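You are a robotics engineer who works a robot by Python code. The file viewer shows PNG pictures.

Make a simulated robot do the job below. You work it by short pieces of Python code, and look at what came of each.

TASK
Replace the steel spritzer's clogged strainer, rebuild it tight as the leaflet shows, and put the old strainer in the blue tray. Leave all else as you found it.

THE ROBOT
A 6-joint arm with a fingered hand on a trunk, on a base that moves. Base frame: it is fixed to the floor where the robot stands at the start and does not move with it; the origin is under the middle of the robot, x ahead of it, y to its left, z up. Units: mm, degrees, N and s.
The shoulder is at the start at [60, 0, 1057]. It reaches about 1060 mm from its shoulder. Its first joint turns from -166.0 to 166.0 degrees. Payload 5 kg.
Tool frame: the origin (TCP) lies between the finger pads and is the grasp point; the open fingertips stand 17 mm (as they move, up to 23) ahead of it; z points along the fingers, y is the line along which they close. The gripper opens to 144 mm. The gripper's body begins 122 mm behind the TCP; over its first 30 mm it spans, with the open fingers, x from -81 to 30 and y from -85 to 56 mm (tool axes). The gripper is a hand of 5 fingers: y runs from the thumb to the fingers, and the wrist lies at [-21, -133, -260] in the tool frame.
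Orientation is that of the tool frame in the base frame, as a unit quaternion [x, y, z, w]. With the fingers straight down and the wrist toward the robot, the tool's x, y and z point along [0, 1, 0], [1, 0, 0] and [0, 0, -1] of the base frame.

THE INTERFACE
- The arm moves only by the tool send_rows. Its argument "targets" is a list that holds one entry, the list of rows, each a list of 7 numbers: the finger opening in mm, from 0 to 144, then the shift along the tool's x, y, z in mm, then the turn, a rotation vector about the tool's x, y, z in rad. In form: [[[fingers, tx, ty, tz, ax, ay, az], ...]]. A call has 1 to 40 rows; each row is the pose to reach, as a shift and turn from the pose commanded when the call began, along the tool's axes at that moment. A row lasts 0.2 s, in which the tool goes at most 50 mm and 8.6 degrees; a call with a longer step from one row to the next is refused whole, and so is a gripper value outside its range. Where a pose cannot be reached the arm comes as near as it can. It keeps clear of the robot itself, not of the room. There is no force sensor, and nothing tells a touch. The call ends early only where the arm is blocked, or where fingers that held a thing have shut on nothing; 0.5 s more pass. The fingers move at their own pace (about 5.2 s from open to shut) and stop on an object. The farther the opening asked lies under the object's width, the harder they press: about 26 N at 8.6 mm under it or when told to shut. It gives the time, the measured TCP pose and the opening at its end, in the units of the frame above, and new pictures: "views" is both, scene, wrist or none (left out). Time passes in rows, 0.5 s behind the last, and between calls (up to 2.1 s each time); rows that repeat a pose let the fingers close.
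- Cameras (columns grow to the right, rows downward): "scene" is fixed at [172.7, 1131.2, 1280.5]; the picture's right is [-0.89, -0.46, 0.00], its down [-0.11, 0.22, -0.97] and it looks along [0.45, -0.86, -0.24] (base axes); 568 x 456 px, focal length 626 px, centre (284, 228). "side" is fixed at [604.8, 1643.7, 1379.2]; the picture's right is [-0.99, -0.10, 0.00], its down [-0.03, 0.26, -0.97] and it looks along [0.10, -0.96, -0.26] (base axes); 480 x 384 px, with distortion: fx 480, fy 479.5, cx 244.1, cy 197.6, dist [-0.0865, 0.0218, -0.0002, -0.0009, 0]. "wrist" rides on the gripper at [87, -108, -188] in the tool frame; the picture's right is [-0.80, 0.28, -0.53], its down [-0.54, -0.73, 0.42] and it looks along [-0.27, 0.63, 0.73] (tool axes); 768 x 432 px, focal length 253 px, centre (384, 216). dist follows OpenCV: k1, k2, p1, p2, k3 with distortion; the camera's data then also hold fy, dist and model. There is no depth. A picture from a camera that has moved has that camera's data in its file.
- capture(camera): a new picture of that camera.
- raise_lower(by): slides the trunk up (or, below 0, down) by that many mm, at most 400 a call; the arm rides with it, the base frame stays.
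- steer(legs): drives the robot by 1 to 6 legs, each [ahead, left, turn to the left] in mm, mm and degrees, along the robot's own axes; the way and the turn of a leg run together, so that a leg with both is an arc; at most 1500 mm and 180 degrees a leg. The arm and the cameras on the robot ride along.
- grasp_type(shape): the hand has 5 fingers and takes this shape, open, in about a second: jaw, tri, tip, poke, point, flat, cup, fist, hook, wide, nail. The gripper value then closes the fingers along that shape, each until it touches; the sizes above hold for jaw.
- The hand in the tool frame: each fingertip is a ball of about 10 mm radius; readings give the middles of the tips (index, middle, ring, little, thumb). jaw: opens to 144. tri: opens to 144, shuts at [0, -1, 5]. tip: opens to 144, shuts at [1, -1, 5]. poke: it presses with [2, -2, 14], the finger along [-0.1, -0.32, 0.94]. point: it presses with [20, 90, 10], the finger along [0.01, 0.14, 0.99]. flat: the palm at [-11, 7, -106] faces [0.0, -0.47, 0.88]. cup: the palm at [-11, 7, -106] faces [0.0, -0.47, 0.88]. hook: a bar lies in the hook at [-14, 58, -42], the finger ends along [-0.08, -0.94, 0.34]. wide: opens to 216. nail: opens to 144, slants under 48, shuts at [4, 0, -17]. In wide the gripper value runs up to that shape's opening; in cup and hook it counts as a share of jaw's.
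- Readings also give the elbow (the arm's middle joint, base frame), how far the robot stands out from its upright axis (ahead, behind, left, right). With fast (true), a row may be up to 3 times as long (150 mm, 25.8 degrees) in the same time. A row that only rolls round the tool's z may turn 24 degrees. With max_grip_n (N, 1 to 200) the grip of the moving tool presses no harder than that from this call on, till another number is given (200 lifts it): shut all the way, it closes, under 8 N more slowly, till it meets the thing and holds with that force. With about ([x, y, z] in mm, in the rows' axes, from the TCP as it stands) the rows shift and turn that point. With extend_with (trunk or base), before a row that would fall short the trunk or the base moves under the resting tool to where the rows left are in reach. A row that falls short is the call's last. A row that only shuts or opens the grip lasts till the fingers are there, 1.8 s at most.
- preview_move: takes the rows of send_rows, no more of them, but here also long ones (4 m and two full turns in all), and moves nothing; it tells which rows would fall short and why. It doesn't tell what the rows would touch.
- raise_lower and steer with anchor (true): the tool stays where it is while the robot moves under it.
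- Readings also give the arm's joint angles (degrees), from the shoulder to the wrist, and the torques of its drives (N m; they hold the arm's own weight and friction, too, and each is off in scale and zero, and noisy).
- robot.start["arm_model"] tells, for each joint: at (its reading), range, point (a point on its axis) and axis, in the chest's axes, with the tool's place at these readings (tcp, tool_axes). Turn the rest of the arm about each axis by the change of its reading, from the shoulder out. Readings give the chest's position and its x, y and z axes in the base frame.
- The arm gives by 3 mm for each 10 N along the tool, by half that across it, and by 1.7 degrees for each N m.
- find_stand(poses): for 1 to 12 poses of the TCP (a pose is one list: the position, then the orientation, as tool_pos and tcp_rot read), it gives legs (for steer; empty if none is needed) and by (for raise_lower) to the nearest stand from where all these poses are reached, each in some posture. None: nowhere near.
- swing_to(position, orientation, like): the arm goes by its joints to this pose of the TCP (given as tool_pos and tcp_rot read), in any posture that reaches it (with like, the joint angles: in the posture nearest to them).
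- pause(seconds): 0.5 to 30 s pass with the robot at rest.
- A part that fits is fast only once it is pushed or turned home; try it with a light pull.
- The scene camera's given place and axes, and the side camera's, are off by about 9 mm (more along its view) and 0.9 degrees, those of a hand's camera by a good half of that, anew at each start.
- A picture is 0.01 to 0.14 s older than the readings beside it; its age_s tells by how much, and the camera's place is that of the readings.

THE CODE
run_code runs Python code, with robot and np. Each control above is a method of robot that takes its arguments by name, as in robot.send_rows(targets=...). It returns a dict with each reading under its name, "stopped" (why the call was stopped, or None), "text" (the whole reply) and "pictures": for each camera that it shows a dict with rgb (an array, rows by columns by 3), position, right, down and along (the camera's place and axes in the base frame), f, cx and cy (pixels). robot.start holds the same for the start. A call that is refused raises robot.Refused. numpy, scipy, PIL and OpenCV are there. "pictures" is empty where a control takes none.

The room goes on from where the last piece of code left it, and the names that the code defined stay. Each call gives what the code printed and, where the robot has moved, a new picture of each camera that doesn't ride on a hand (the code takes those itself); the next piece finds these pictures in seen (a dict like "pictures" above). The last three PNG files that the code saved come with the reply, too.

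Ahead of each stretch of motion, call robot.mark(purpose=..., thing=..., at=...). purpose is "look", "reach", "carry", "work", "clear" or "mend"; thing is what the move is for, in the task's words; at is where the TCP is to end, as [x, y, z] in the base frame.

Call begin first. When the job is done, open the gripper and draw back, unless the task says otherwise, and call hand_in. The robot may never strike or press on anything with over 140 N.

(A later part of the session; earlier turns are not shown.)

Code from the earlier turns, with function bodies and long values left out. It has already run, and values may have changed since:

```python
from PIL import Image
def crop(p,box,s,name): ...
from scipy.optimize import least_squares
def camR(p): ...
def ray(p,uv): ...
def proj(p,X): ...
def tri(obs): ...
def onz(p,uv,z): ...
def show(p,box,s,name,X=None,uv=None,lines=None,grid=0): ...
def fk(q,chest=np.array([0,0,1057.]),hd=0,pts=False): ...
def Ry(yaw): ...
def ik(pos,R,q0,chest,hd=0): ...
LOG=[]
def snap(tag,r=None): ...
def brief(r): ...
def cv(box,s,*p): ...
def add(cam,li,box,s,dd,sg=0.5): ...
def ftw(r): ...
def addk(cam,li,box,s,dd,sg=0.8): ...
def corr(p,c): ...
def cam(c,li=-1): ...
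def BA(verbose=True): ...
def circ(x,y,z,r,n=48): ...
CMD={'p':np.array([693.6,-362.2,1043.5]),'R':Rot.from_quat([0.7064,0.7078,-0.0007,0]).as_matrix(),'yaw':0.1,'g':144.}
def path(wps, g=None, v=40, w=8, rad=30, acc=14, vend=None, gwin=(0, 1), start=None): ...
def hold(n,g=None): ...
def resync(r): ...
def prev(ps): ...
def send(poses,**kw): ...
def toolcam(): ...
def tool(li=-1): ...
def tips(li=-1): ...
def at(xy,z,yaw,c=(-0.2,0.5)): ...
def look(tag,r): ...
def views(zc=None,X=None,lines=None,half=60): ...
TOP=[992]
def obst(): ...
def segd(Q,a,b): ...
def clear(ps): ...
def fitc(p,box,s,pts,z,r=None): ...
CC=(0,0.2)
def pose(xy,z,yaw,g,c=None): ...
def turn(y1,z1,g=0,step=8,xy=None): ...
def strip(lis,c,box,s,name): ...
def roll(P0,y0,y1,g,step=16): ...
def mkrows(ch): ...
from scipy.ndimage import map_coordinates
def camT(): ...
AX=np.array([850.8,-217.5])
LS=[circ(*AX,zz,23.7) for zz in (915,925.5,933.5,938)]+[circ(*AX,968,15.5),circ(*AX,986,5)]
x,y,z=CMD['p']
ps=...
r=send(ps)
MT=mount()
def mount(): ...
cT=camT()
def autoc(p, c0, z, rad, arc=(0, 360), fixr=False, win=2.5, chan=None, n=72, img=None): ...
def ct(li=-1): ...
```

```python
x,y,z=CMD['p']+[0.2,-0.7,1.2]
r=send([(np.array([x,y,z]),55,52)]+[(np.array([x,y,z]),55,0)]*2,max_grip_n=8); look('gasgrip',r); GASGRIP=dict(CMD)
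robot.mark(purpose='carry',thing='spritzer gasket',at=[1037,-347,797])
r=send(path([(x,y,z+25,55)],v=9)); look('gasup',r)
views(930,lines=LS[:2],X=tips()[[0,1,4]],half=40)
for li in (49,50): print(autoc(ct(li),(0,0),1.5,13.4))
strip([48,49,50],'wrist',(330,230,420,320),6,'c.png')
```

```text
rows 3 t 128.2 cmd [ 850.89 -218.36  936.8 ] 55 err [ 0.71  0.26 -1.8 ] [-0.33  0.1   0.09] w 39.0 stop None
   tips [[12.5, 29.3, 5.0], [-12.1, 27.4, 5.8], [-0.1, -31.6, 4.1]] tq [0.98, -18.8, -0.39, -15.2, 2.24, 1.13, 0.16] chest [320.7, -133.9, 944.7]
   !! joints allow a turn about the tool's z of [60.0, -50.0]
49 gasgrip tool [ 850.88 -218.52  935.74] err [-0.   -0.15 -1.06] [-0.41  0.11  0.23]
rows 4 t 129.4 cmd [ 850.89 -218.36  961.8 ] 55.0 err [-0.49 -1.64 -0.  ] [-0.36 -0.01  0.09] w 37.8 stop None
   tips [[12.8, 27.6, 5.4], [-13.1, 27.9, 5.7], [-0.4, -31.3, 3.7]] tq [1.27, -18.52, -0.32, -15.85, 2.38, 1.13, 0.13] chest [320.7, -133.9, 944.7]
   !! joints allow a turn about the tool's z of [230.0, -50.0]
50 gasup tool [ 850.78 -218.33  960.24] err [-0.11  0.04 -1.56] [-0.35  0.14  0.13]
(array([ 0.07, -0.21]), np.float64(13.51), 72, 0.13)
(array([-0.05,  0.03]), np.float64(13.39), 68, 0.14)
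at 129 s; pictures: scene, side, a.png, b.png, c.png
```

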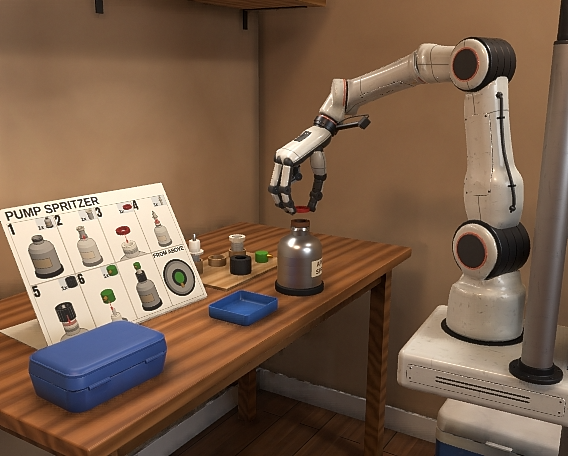

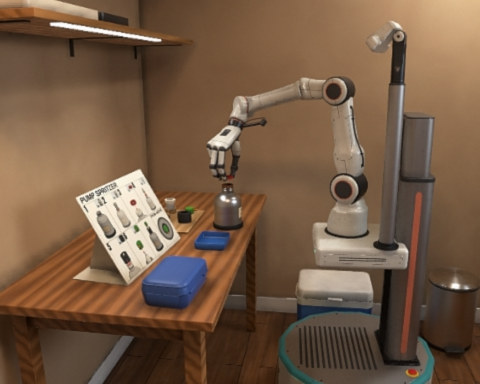

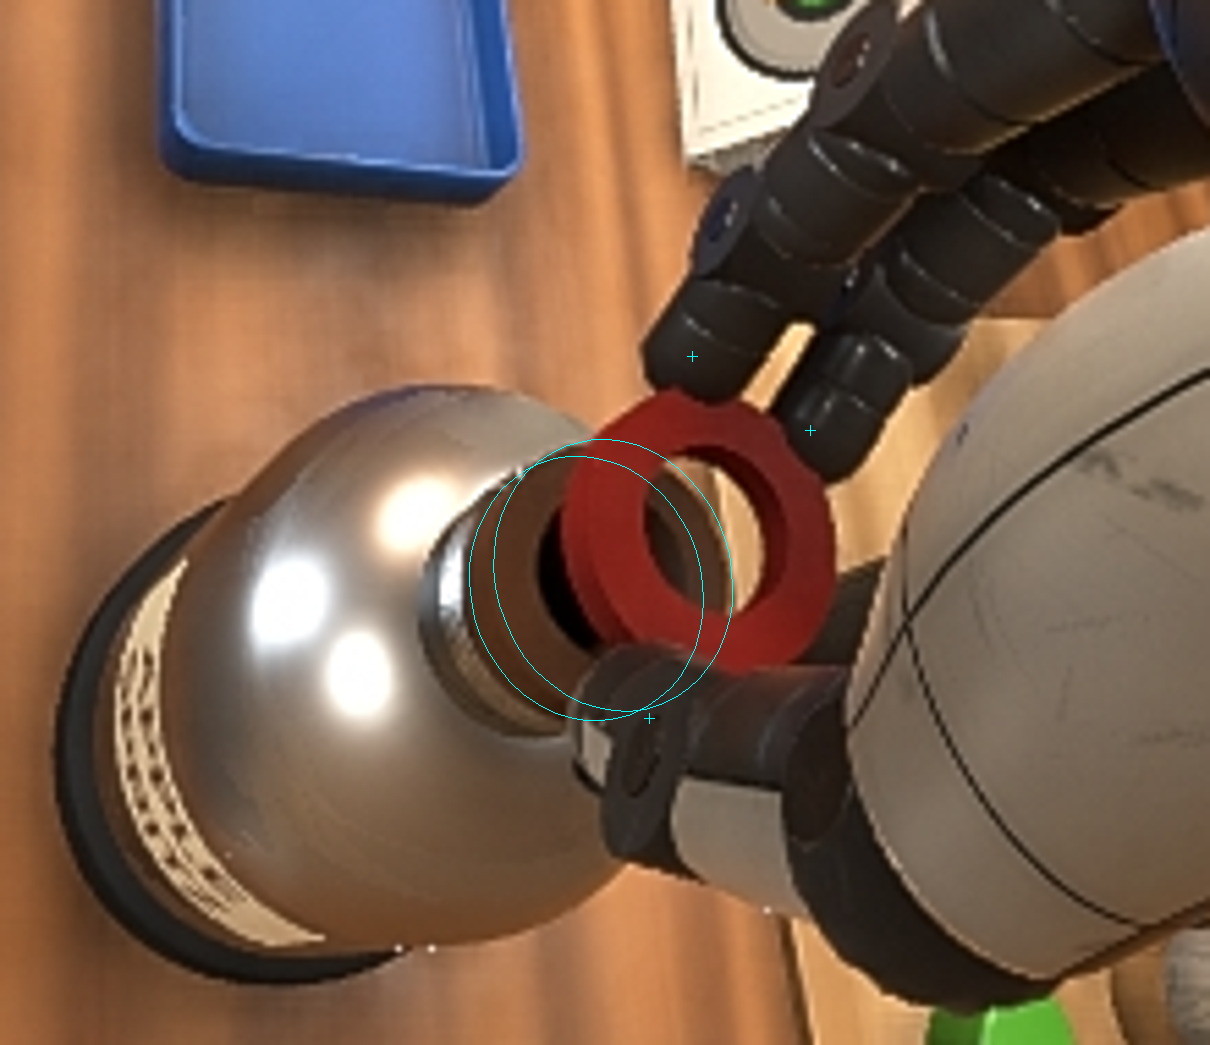

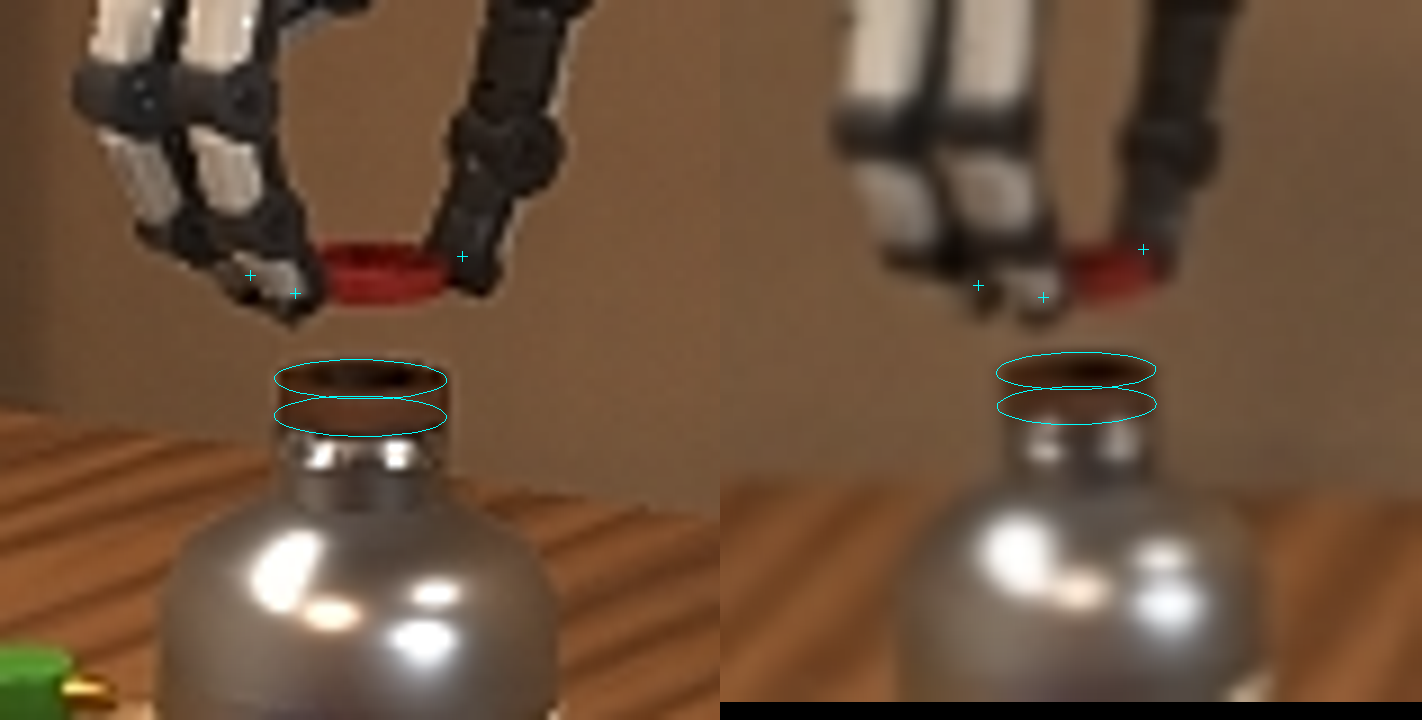

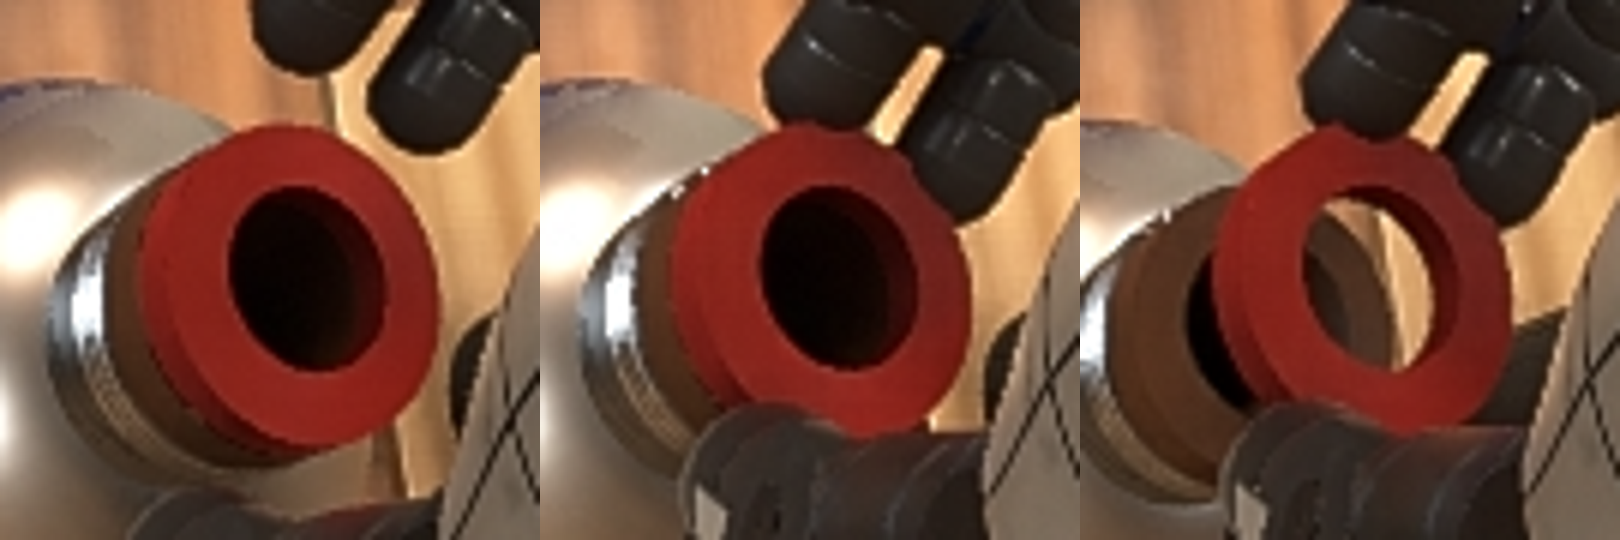

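```python
ims=[]
for li in (9,10,33,35):
    w=cam('wrist',li); res=autoc(w,(1036,-346.5),785.5,18.3,fixr=True,win=3.5,chan=(-1,1,0)); print(li,res)
    u,v=np.round(proj(w,[1030,-347,780])).astype(int)
    ims.append(show(w,(u-45,v-35,u+45,v+35),8,'c.png',lines=[circ(1036,-346.5,786.5,17),circ(1036,-346.5,760,18.3),np.array([[1036,-346.5,777.5],[1036+33*np.cos(np.radians(190)),-346.5+33*np.sin(np.radians(190)),777.5]])]))
def grid(ims,name,nc=2):
    w_,h_=ims[0].size; im=Image.new('RGB',(w_*nc,h_*((len(ims)+nc-1)//nc)))
    for k,a in enumerate(ims): im.paste(a,(w_*(k%nc),h_*(k//nc)))
    im.save(name)
grid(ims,'c.png')
```

```text
9 (array([1037.15, -348.71]), 18.3, 72, 0.61)
10 (array([1039.33, -348.9 ]), 18.3, 72, 0.5)
33 (array([1038.08, -351.02]), 18.3, 72, 0.47)
35 (array([1037.42, -348.41]), 18.3, 69, 0.55)
at 129 s; pictures: c.png
```

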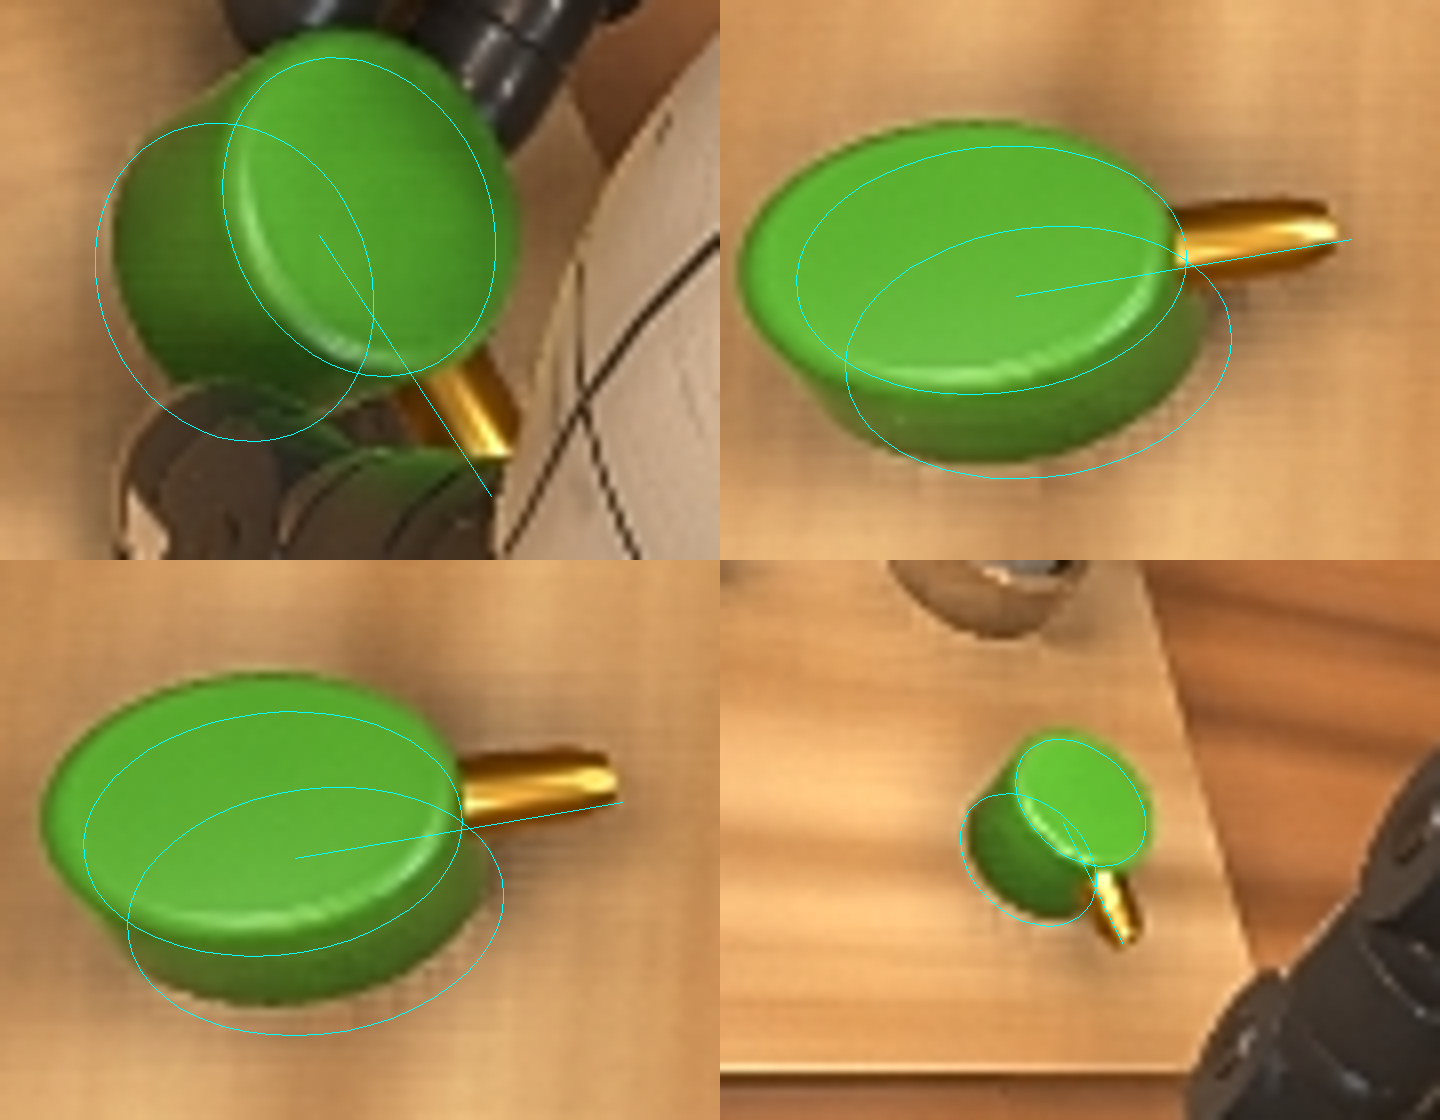

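```python
HEADXY=np.array([1037.4,-348.7]); TOP[0]=925
x,y,z=CMD['p']
ps=path([(930,-272,972,55),at(HEADXY,865,55,(0,0)),at(HEADXY,803,55,(0,0))+(16,)],rad=[50,35],v=34)
clear(ps)
r=send(ps); look('gasover',r)
views(790,lines=[circ(*HEADXY,786.5,17),circ(*HEADXY,760,18.3)],half=30)
show(cam('wrist'),(330,230,420,320),11,'c.png',lines=[circ(*HEADXY,786.5,17),circ(*HEADXY,760,18.3)])
```

```text
n 14 min q6 86 {('thumb', 'bottle'): (44, 0)}
rows 14 t 133.4 cmd [1037.4 -348.7  803. ] 55.0 err [-0.2 -1.6  0.4] [-0.11  0.03  0.2 ] w 38.5 stop None
   tips [[12.5, 27.9, 5.1], [-11.6, 27.6, 5.4], [-0.4, -31.3, 3.7]] tq [1.41, -34.17, -0.46, -15.28, 2.4, 1.15, 0.13] chest [320.7, -133.2, 945.6]
   !! joints allow a turn about the tool's z of [60.0, -30.0]
51 gasover tool [1038.62 -351.09  803.11] err [ 1.22 -2.39  0.11] [-0.13  0.12  0.14]
at 133 s; pictures: scene, side, a.png, b.png, c.png
```

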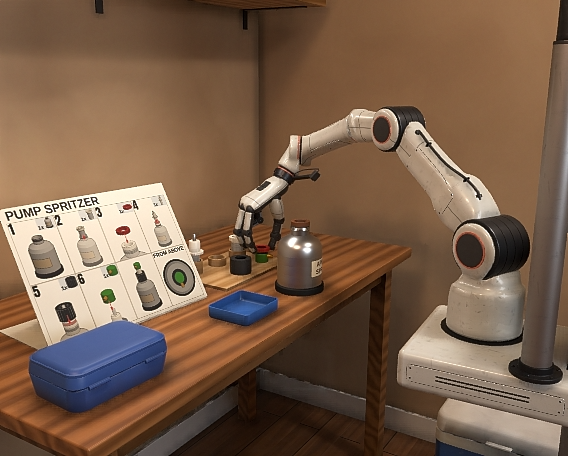

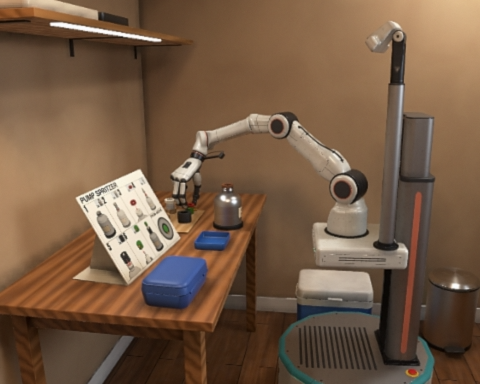

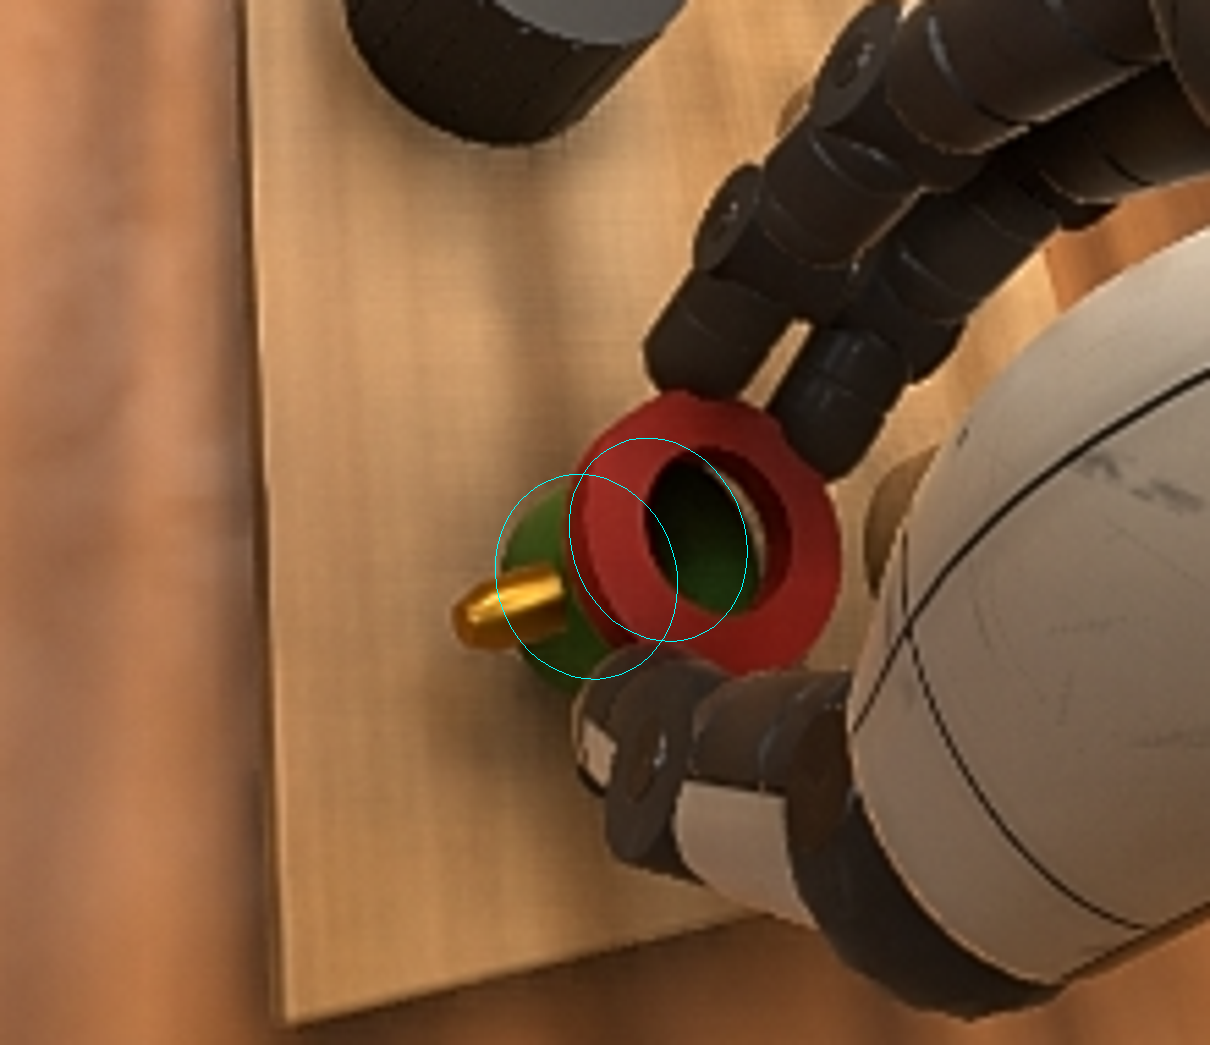

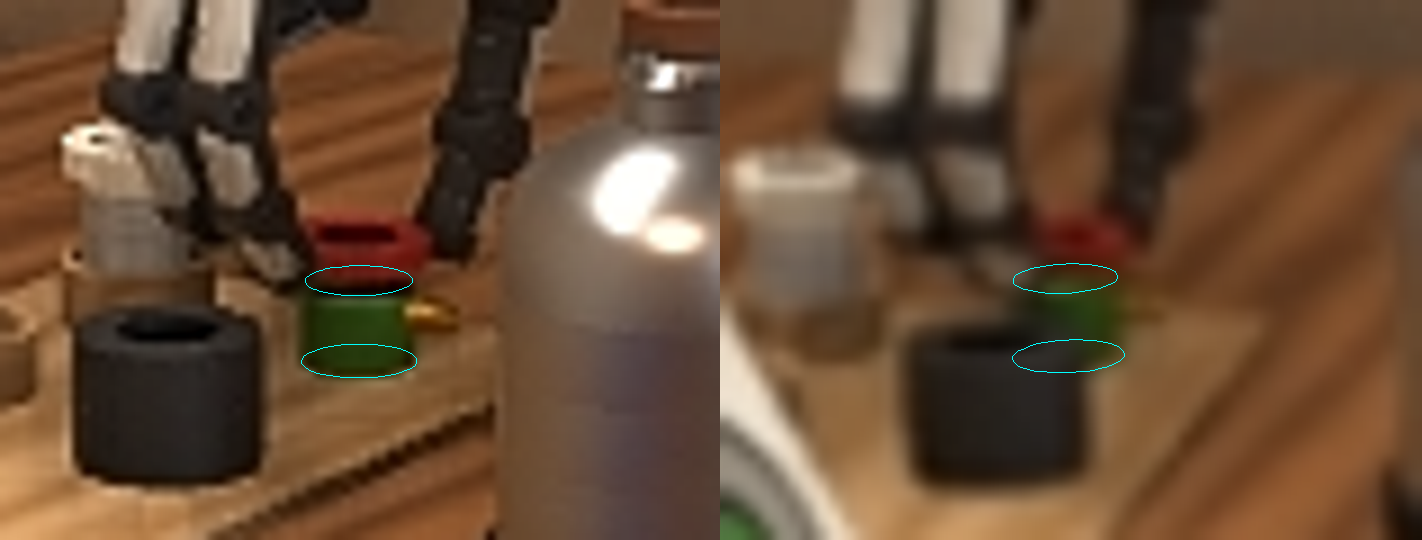

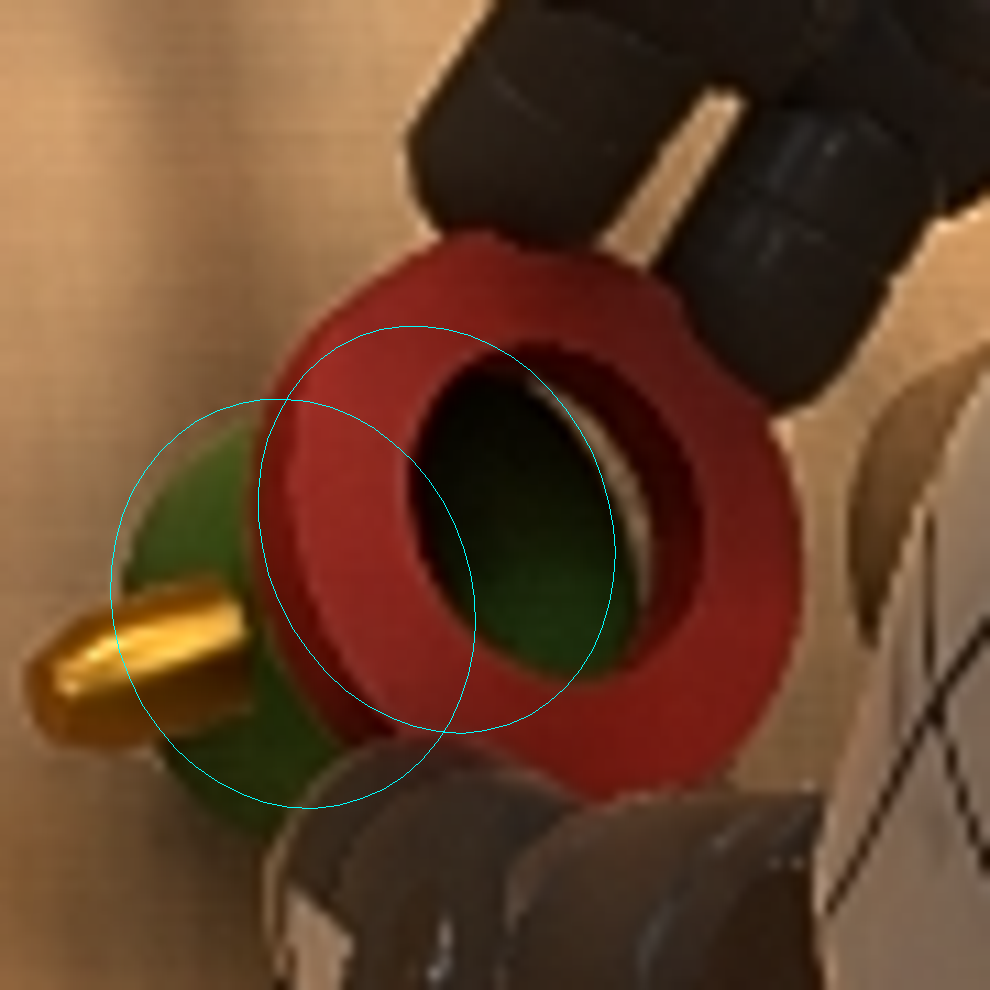

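```python
f,e=fitc(ct(),(330,230),11,[(122,580),(160,480),(240,428),(160,760),(260,832)],43,r=18.3); g=autoc(ct(),(0,0),2,13.4); print(f,e,g)
dv=CMD['R']@np.r_[f-g[0],0]; print(dv); assert np.linalg.norm(dv)<3.5
x,y,z=CMD['p']+dv*0.7
r=send([(np.array([x,y,800]),55,0),(np.array([x,y,797]),55,0)]); look('gasdown',r); GASPUT=dict(CMD)
views(790,half=30)
```

```text
[ 1.05 -0.78] 0.46 (array([-0.81,  0.13]), np.float64(13.59), 72, 0.15)
[-2.04  0.31  0.  ]
rows 2 t 134.3 cmd [1035.97 -348.48  797.  ] 55 err [-0.77 -0.82 -0.5 ] [-0.11  0.03  0.2 ] w 37.0 stop None
   tips [[12.5, 27.9, 5.1], [-11.6, 27.6, 5.4], [-0.5, -31.7, 4.2]] tq [1.23, -33.87, -0.26, -15.4, 2.32, 1.28, 0.24] chest [320.7, -133.2, 945.6]
   !! joints allow a turn about the tool's z of [60.0, -30.0]
52 gasdown tool [1035.1  -348.66  795.92] err [-0.87 -0.18 -1.08] [-0.21  0.14  0.22]
at 134 s; pictures: scene, side, a.png, b.png
```

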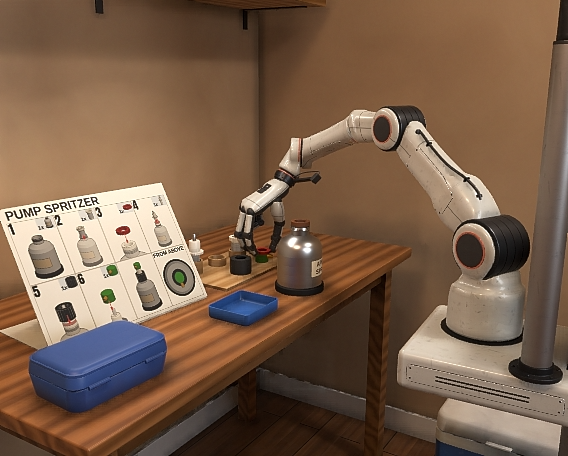

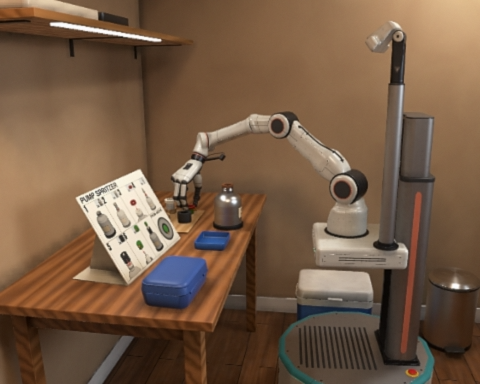

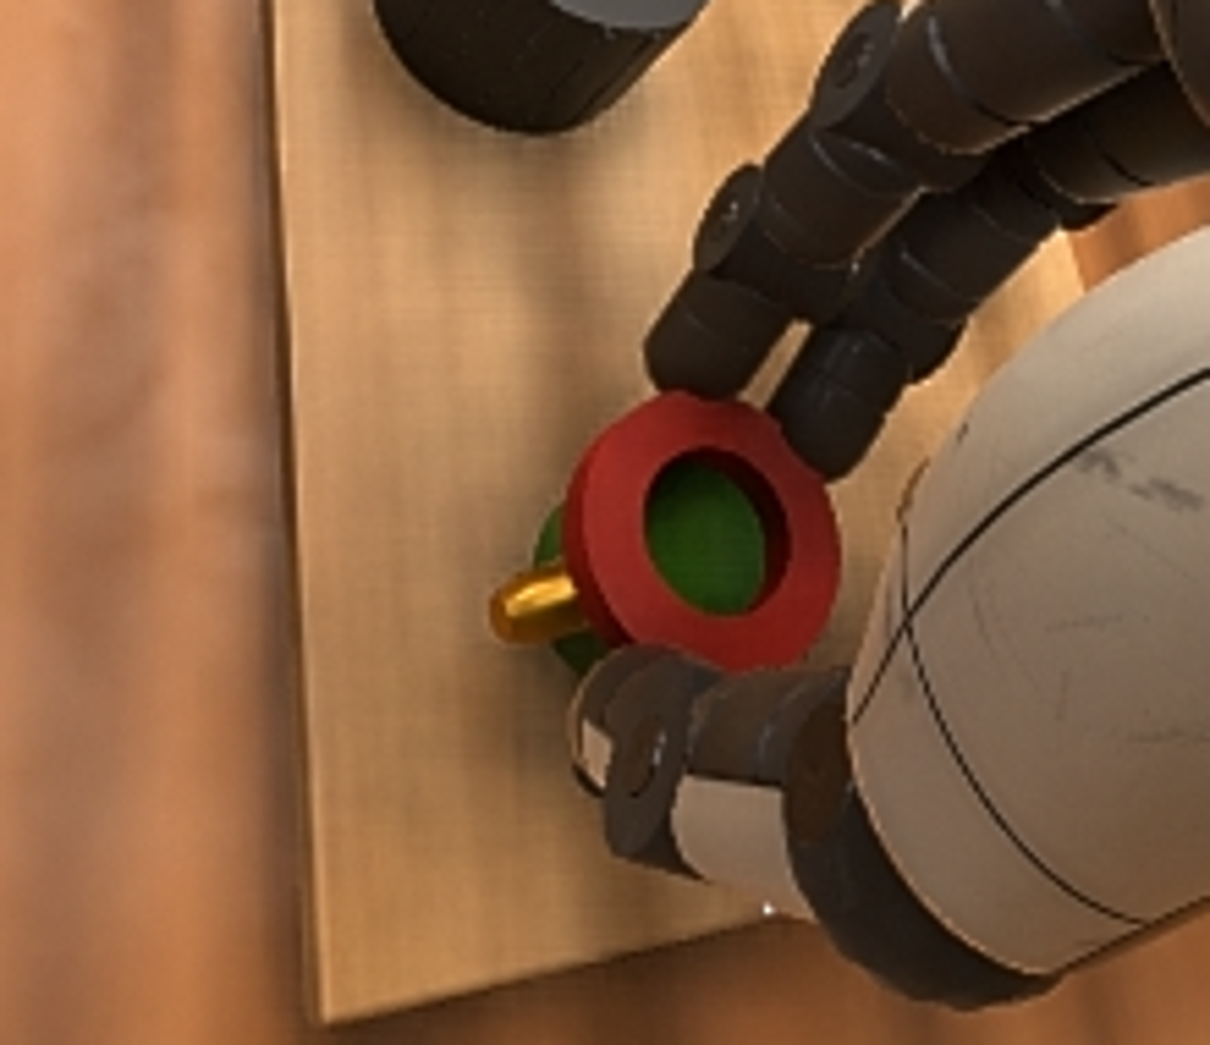

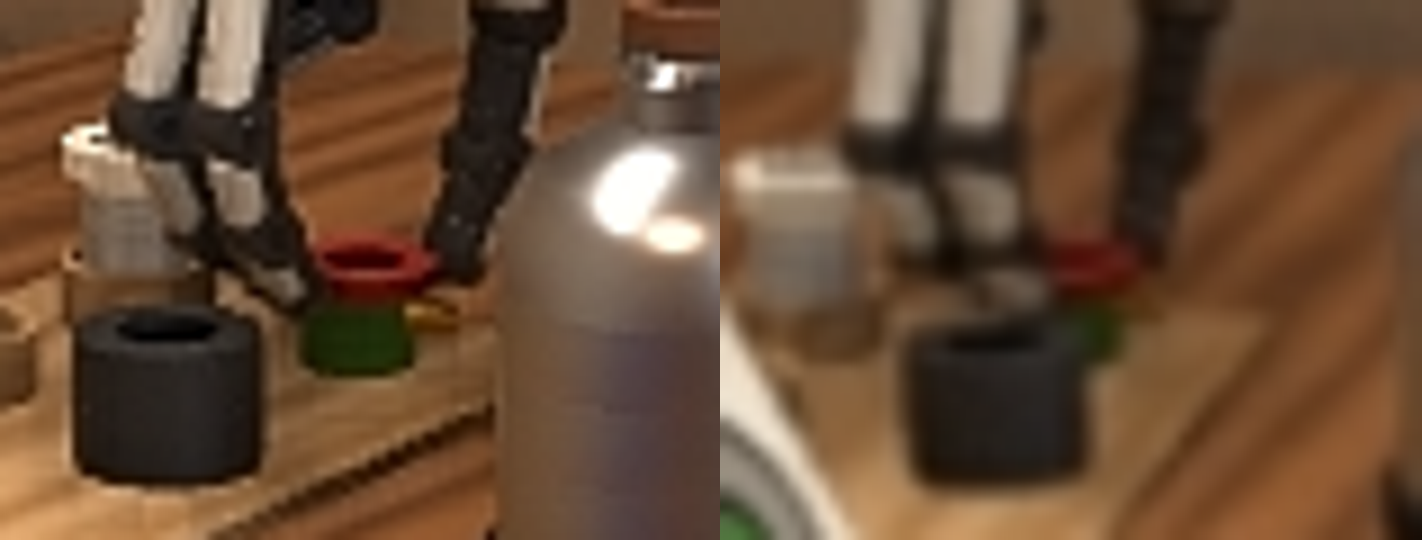

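```python
P1=CMD['p']+[1.2,0.4,-0.8]
robot.mark(purpose='clear',thing='spritzer gasket',at=list(P1))
r=send([(P1,55,0),(P1,55,62),(P1,55,62)]); look('gasrel',r); GASPUT=dict(CMD)
views(790,half=30); print(autoc(ct(),(0,0),2,13.4))
```

```text
rows 3 t 136.1 cmd [1037.17 -348.08  796.2 ] 55 err [-0.07 -0.82 -0.5 ] [-0.11  0.03  0.2 ] w 61.3 stop None
   tips [[13.0, 40.5, 6.0], [-12.1, 40.9, 6.3], [0.5, -43.4, 4.5]] tq [1.1, -33.71, -0.48, -15.34, 2.34, 1.2, 0.14] chest [320.7, -133.2, 945.6]
   !! joints allow a turn about the tool's z of [60.0, -30.0]
53 gasrel tool [1037.18 -346.93  797.46] err [0.01 1.15 1.26] [-0.04  0.13  0.17]
(array([-0.53, -0.4 ]), np.float64(13.39), 72, 0.11)
at 136 s; pictures: scene, side, a.png, b.png
```

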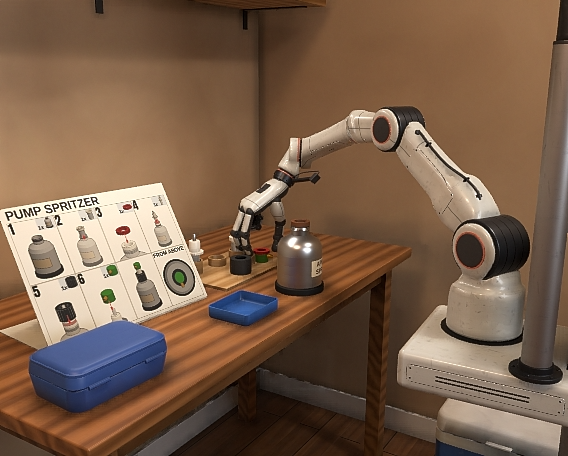

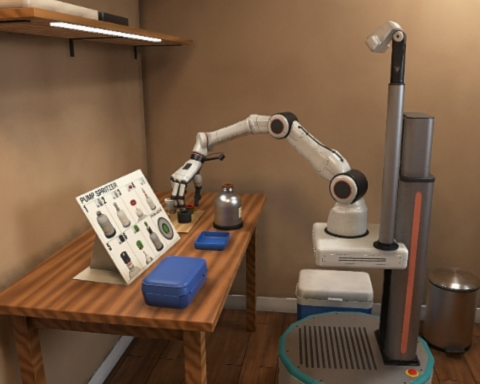

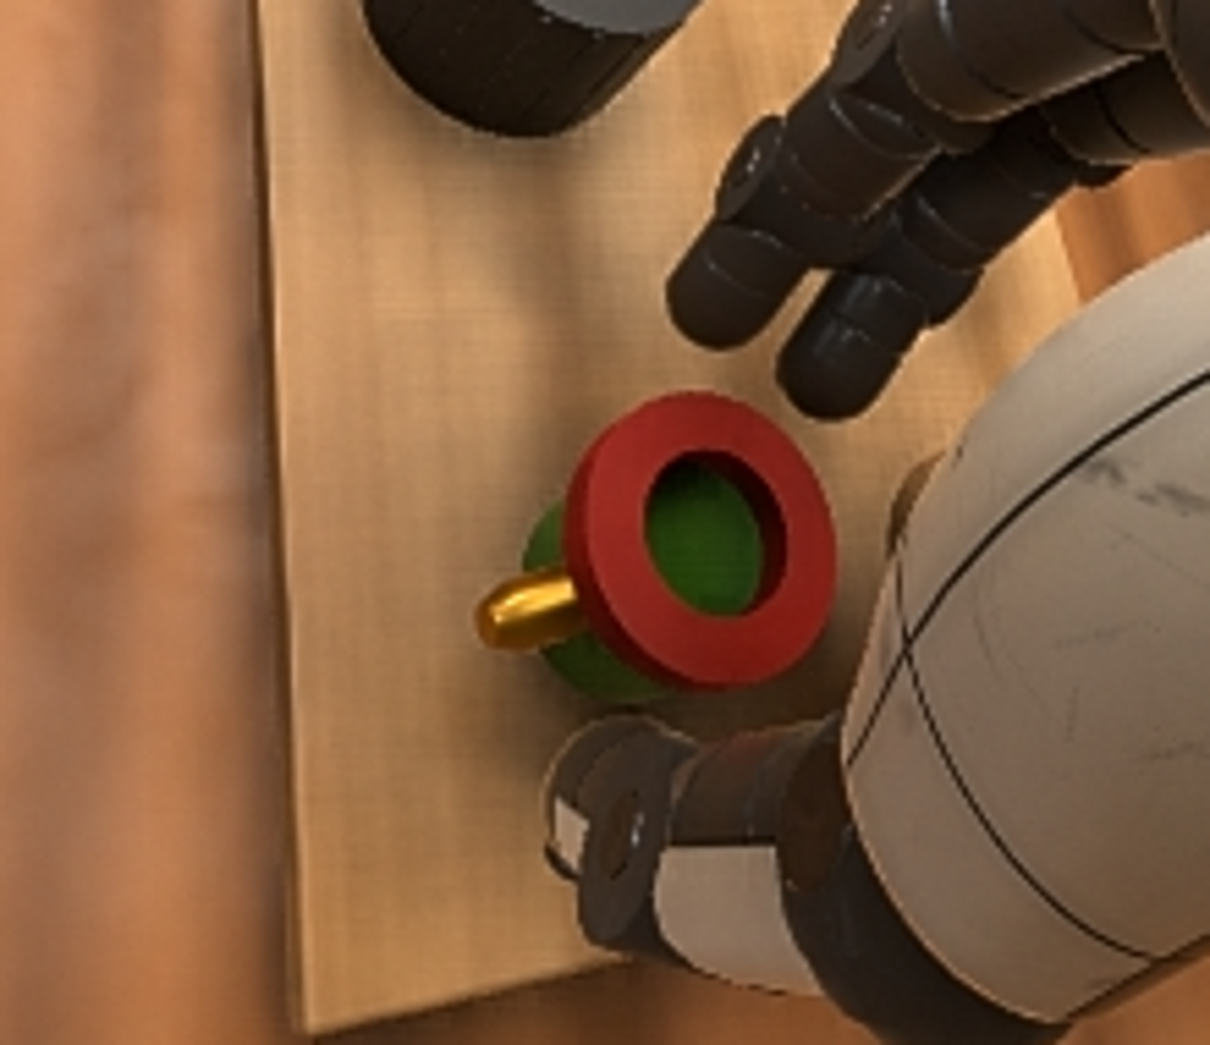

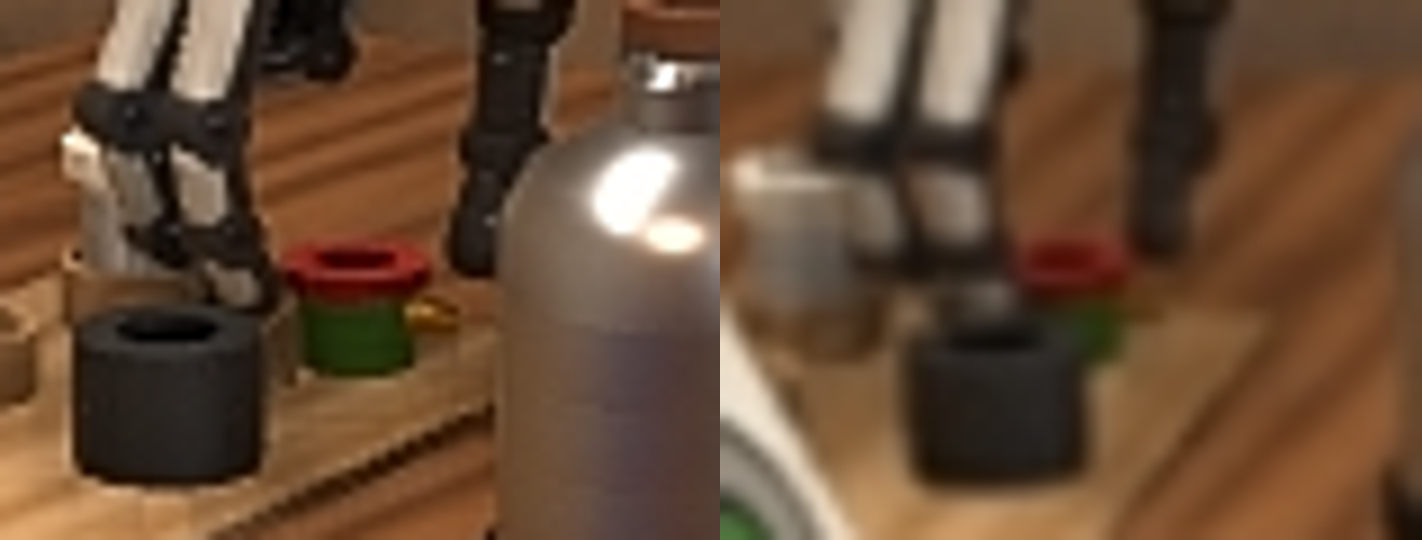

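```python
AX=np.array([850.5,-218.0])
x,y,z=CMD['p']
ps=path([(x,y,870,55,24),(935,-275,978,35),at(AX,982,20,CC),at(AX,927.2,20,CC)+(16,)],rad=[35,55,28],v=36,g=62)
clear(ps)
robot.mark(purpose='reach',thing='old strainer',at=[850,-218,927])
r=send(ps); look('oldpre',r)
LS=[circ(*AX,zz,23.5) for zz in (915,925.5)]
views(930,lines=LS,X=tips()[[0,1,4]],half=40); print(autoc(ct(),(0,0),1.5,14.7))
```

```text
n 16 min q6 53 {('ring', 'bottle'): (49, 15), ('thumb', 'bottle'): (12, 15)}
rows 16 t 139.8 cmd [ 850.31 -218.07  927.2 ] 20.0 err [-1.31 -0.13  1.5 ] [0.04 0.25 0.2 ] w 61.3 stop None
   tips [[13.0, 40.5, 6.0], [-12.1, 40.9, 6.3], [0.5, -43.4, 4.5]] tq [1.19, -15.2, -0.41, -16.6, 1.56, -0.26, 0.12] chest [319.4, -133.2, 943.9]
   !! joints allow a turn about the tool's z of [20.0, -80.0]
54 oldpre tool [ 849.21 -218.21  928.18] err [-1.11 -0.14  0.98] [-0.11  0.3  -0.02]
(array([-1.22,  0.51]), np.float64(14.77), 70, 0.2)
at 140 s; pictures: scene, side, a.png, b.png
```

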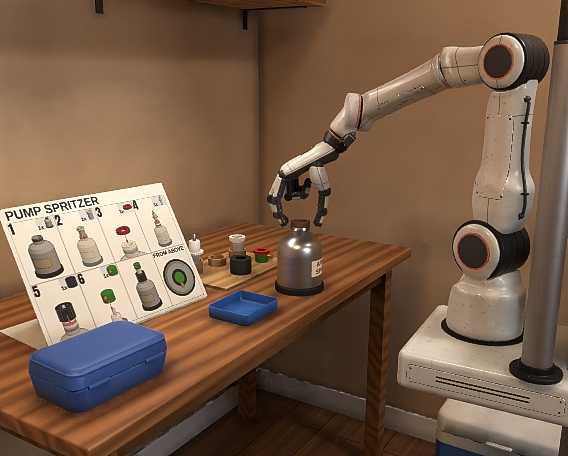

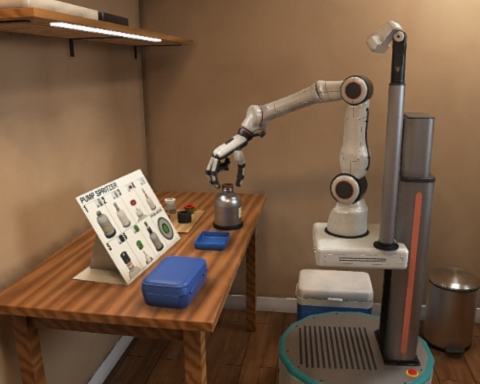

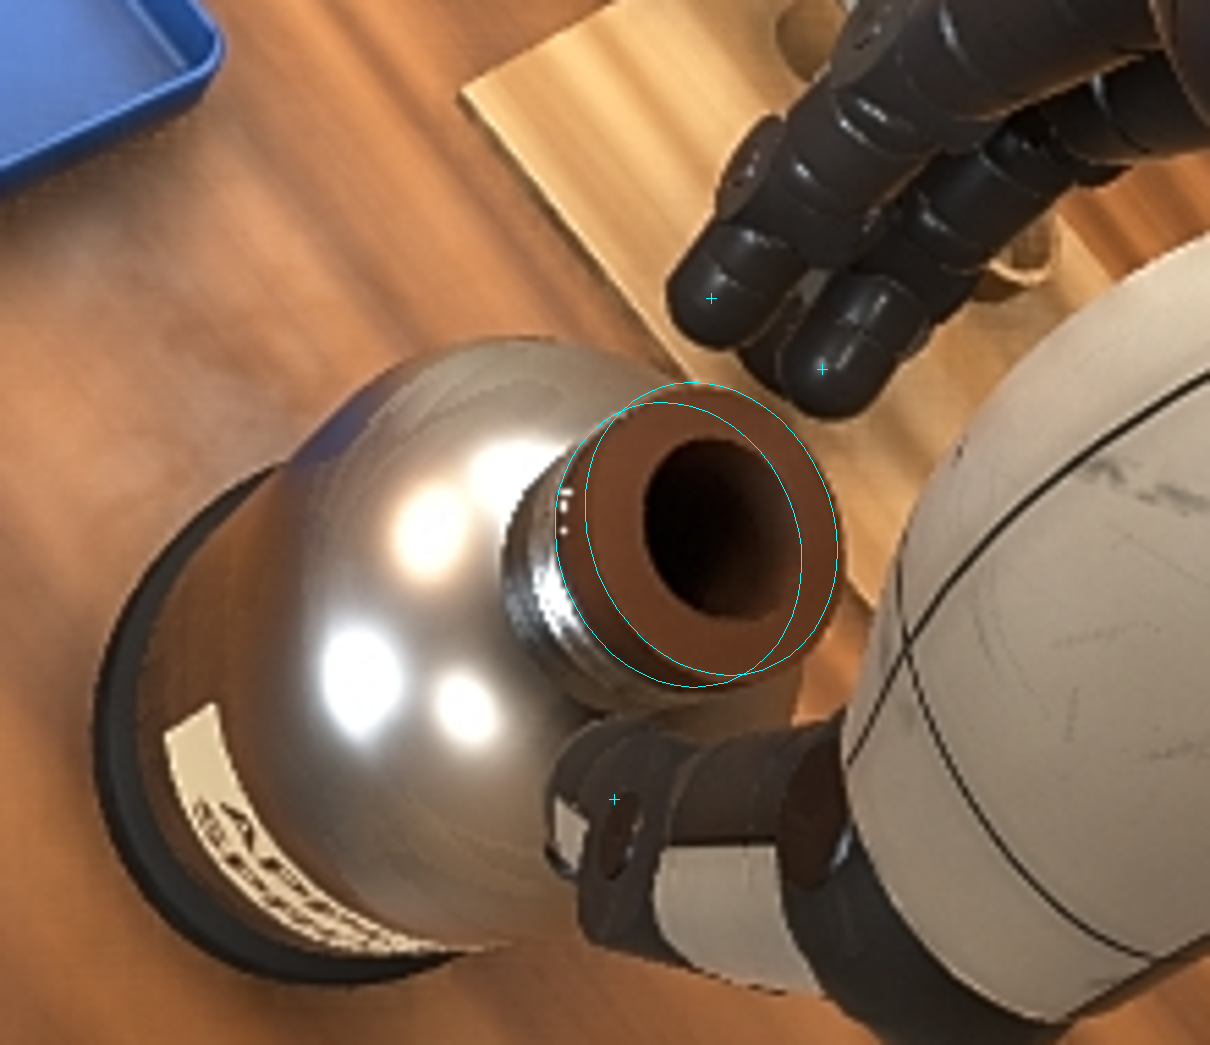

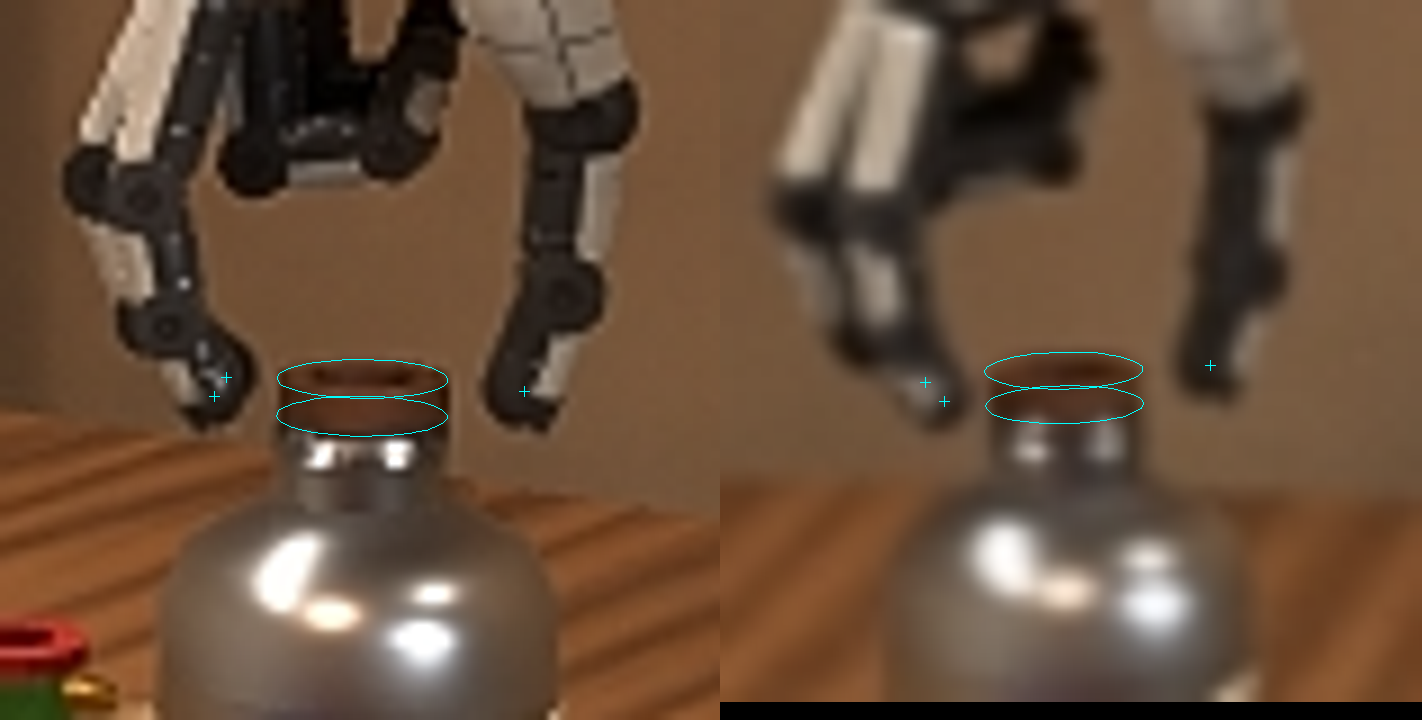

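```python
P1=CMD['p']+CMD['R']@np.array([-1.4,0.7,1.6])
r=send([(P1,20,52),(P1,20,0),(P1,20,0)],max_grip_n=14); look('oldgrip',r); OLDGRIP=dict(CMD); print(autoc(ct(),(0,0),1,14.7))
robot.mark(purpose='carry',thing='old strainer',at=[878,2,819])
x,y,z=P1
r=send(path([(x,y,z+15,20)],v=6)); look('oldup1',r); print(autoc(ct(),(0,0),1,14.7))
views(930,lines=LS,half=40)
```

```text
rows 3 t 142.5 cmd [ 851.45 -219.14  925.6 ] 20 err [-0.65  0.14 -0.2 ] [0.1  0.35 0.2 ] w 39.2 stop None
   tips [[11.7, 29.4, 5.6], [-12.1, 28.2, 5.4], [0.3, -31.5, 3.7]] tq [1.54, -15.09, -0.4, -16.99, 1.52, -0.53, 0.11] chest [319.4, -133.1, 943.9]
   !! joints allow a turn about the tool's z of [20.0, -80.0]
55 oldgrip tool [ 850.72 -218.67  925.75] err [-0.73  0.48  0.15] [0.01 0.4  0.04]
(array([-0.41,  1.65]), np.float64(14.91), 72, 0.23)
rows 3 t 143.5 cmd [ 851.45 -219.14  940.6 ] 20.0 err [ 0.95 -0.36 -0.7 ] [0.04 0.25 0.2 ] w 39.2 stop None
   tips [[11.7, 29.4, 5.6], [-12.1, 28.2, 5.4], [0.3, -31.5, 3.7]] tq [1.05, -14.96, -0.44, -17.73, 1.7, -0.42, 0.22] chest [319.4, -133.2, 943.9]
   !! joints allow a turn about the tool's z of [260.0, -80.0]
56 oldup1 tool [ 851.51 -218.82  941.01] err [0.06 0.33 0.41] [-0.    0.29  0.08]
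(array([-0.37,  1.67]), np.float64(14.83), 71, 0.14)
at 144 s; pictures: scene, side, a.png, b.png
```

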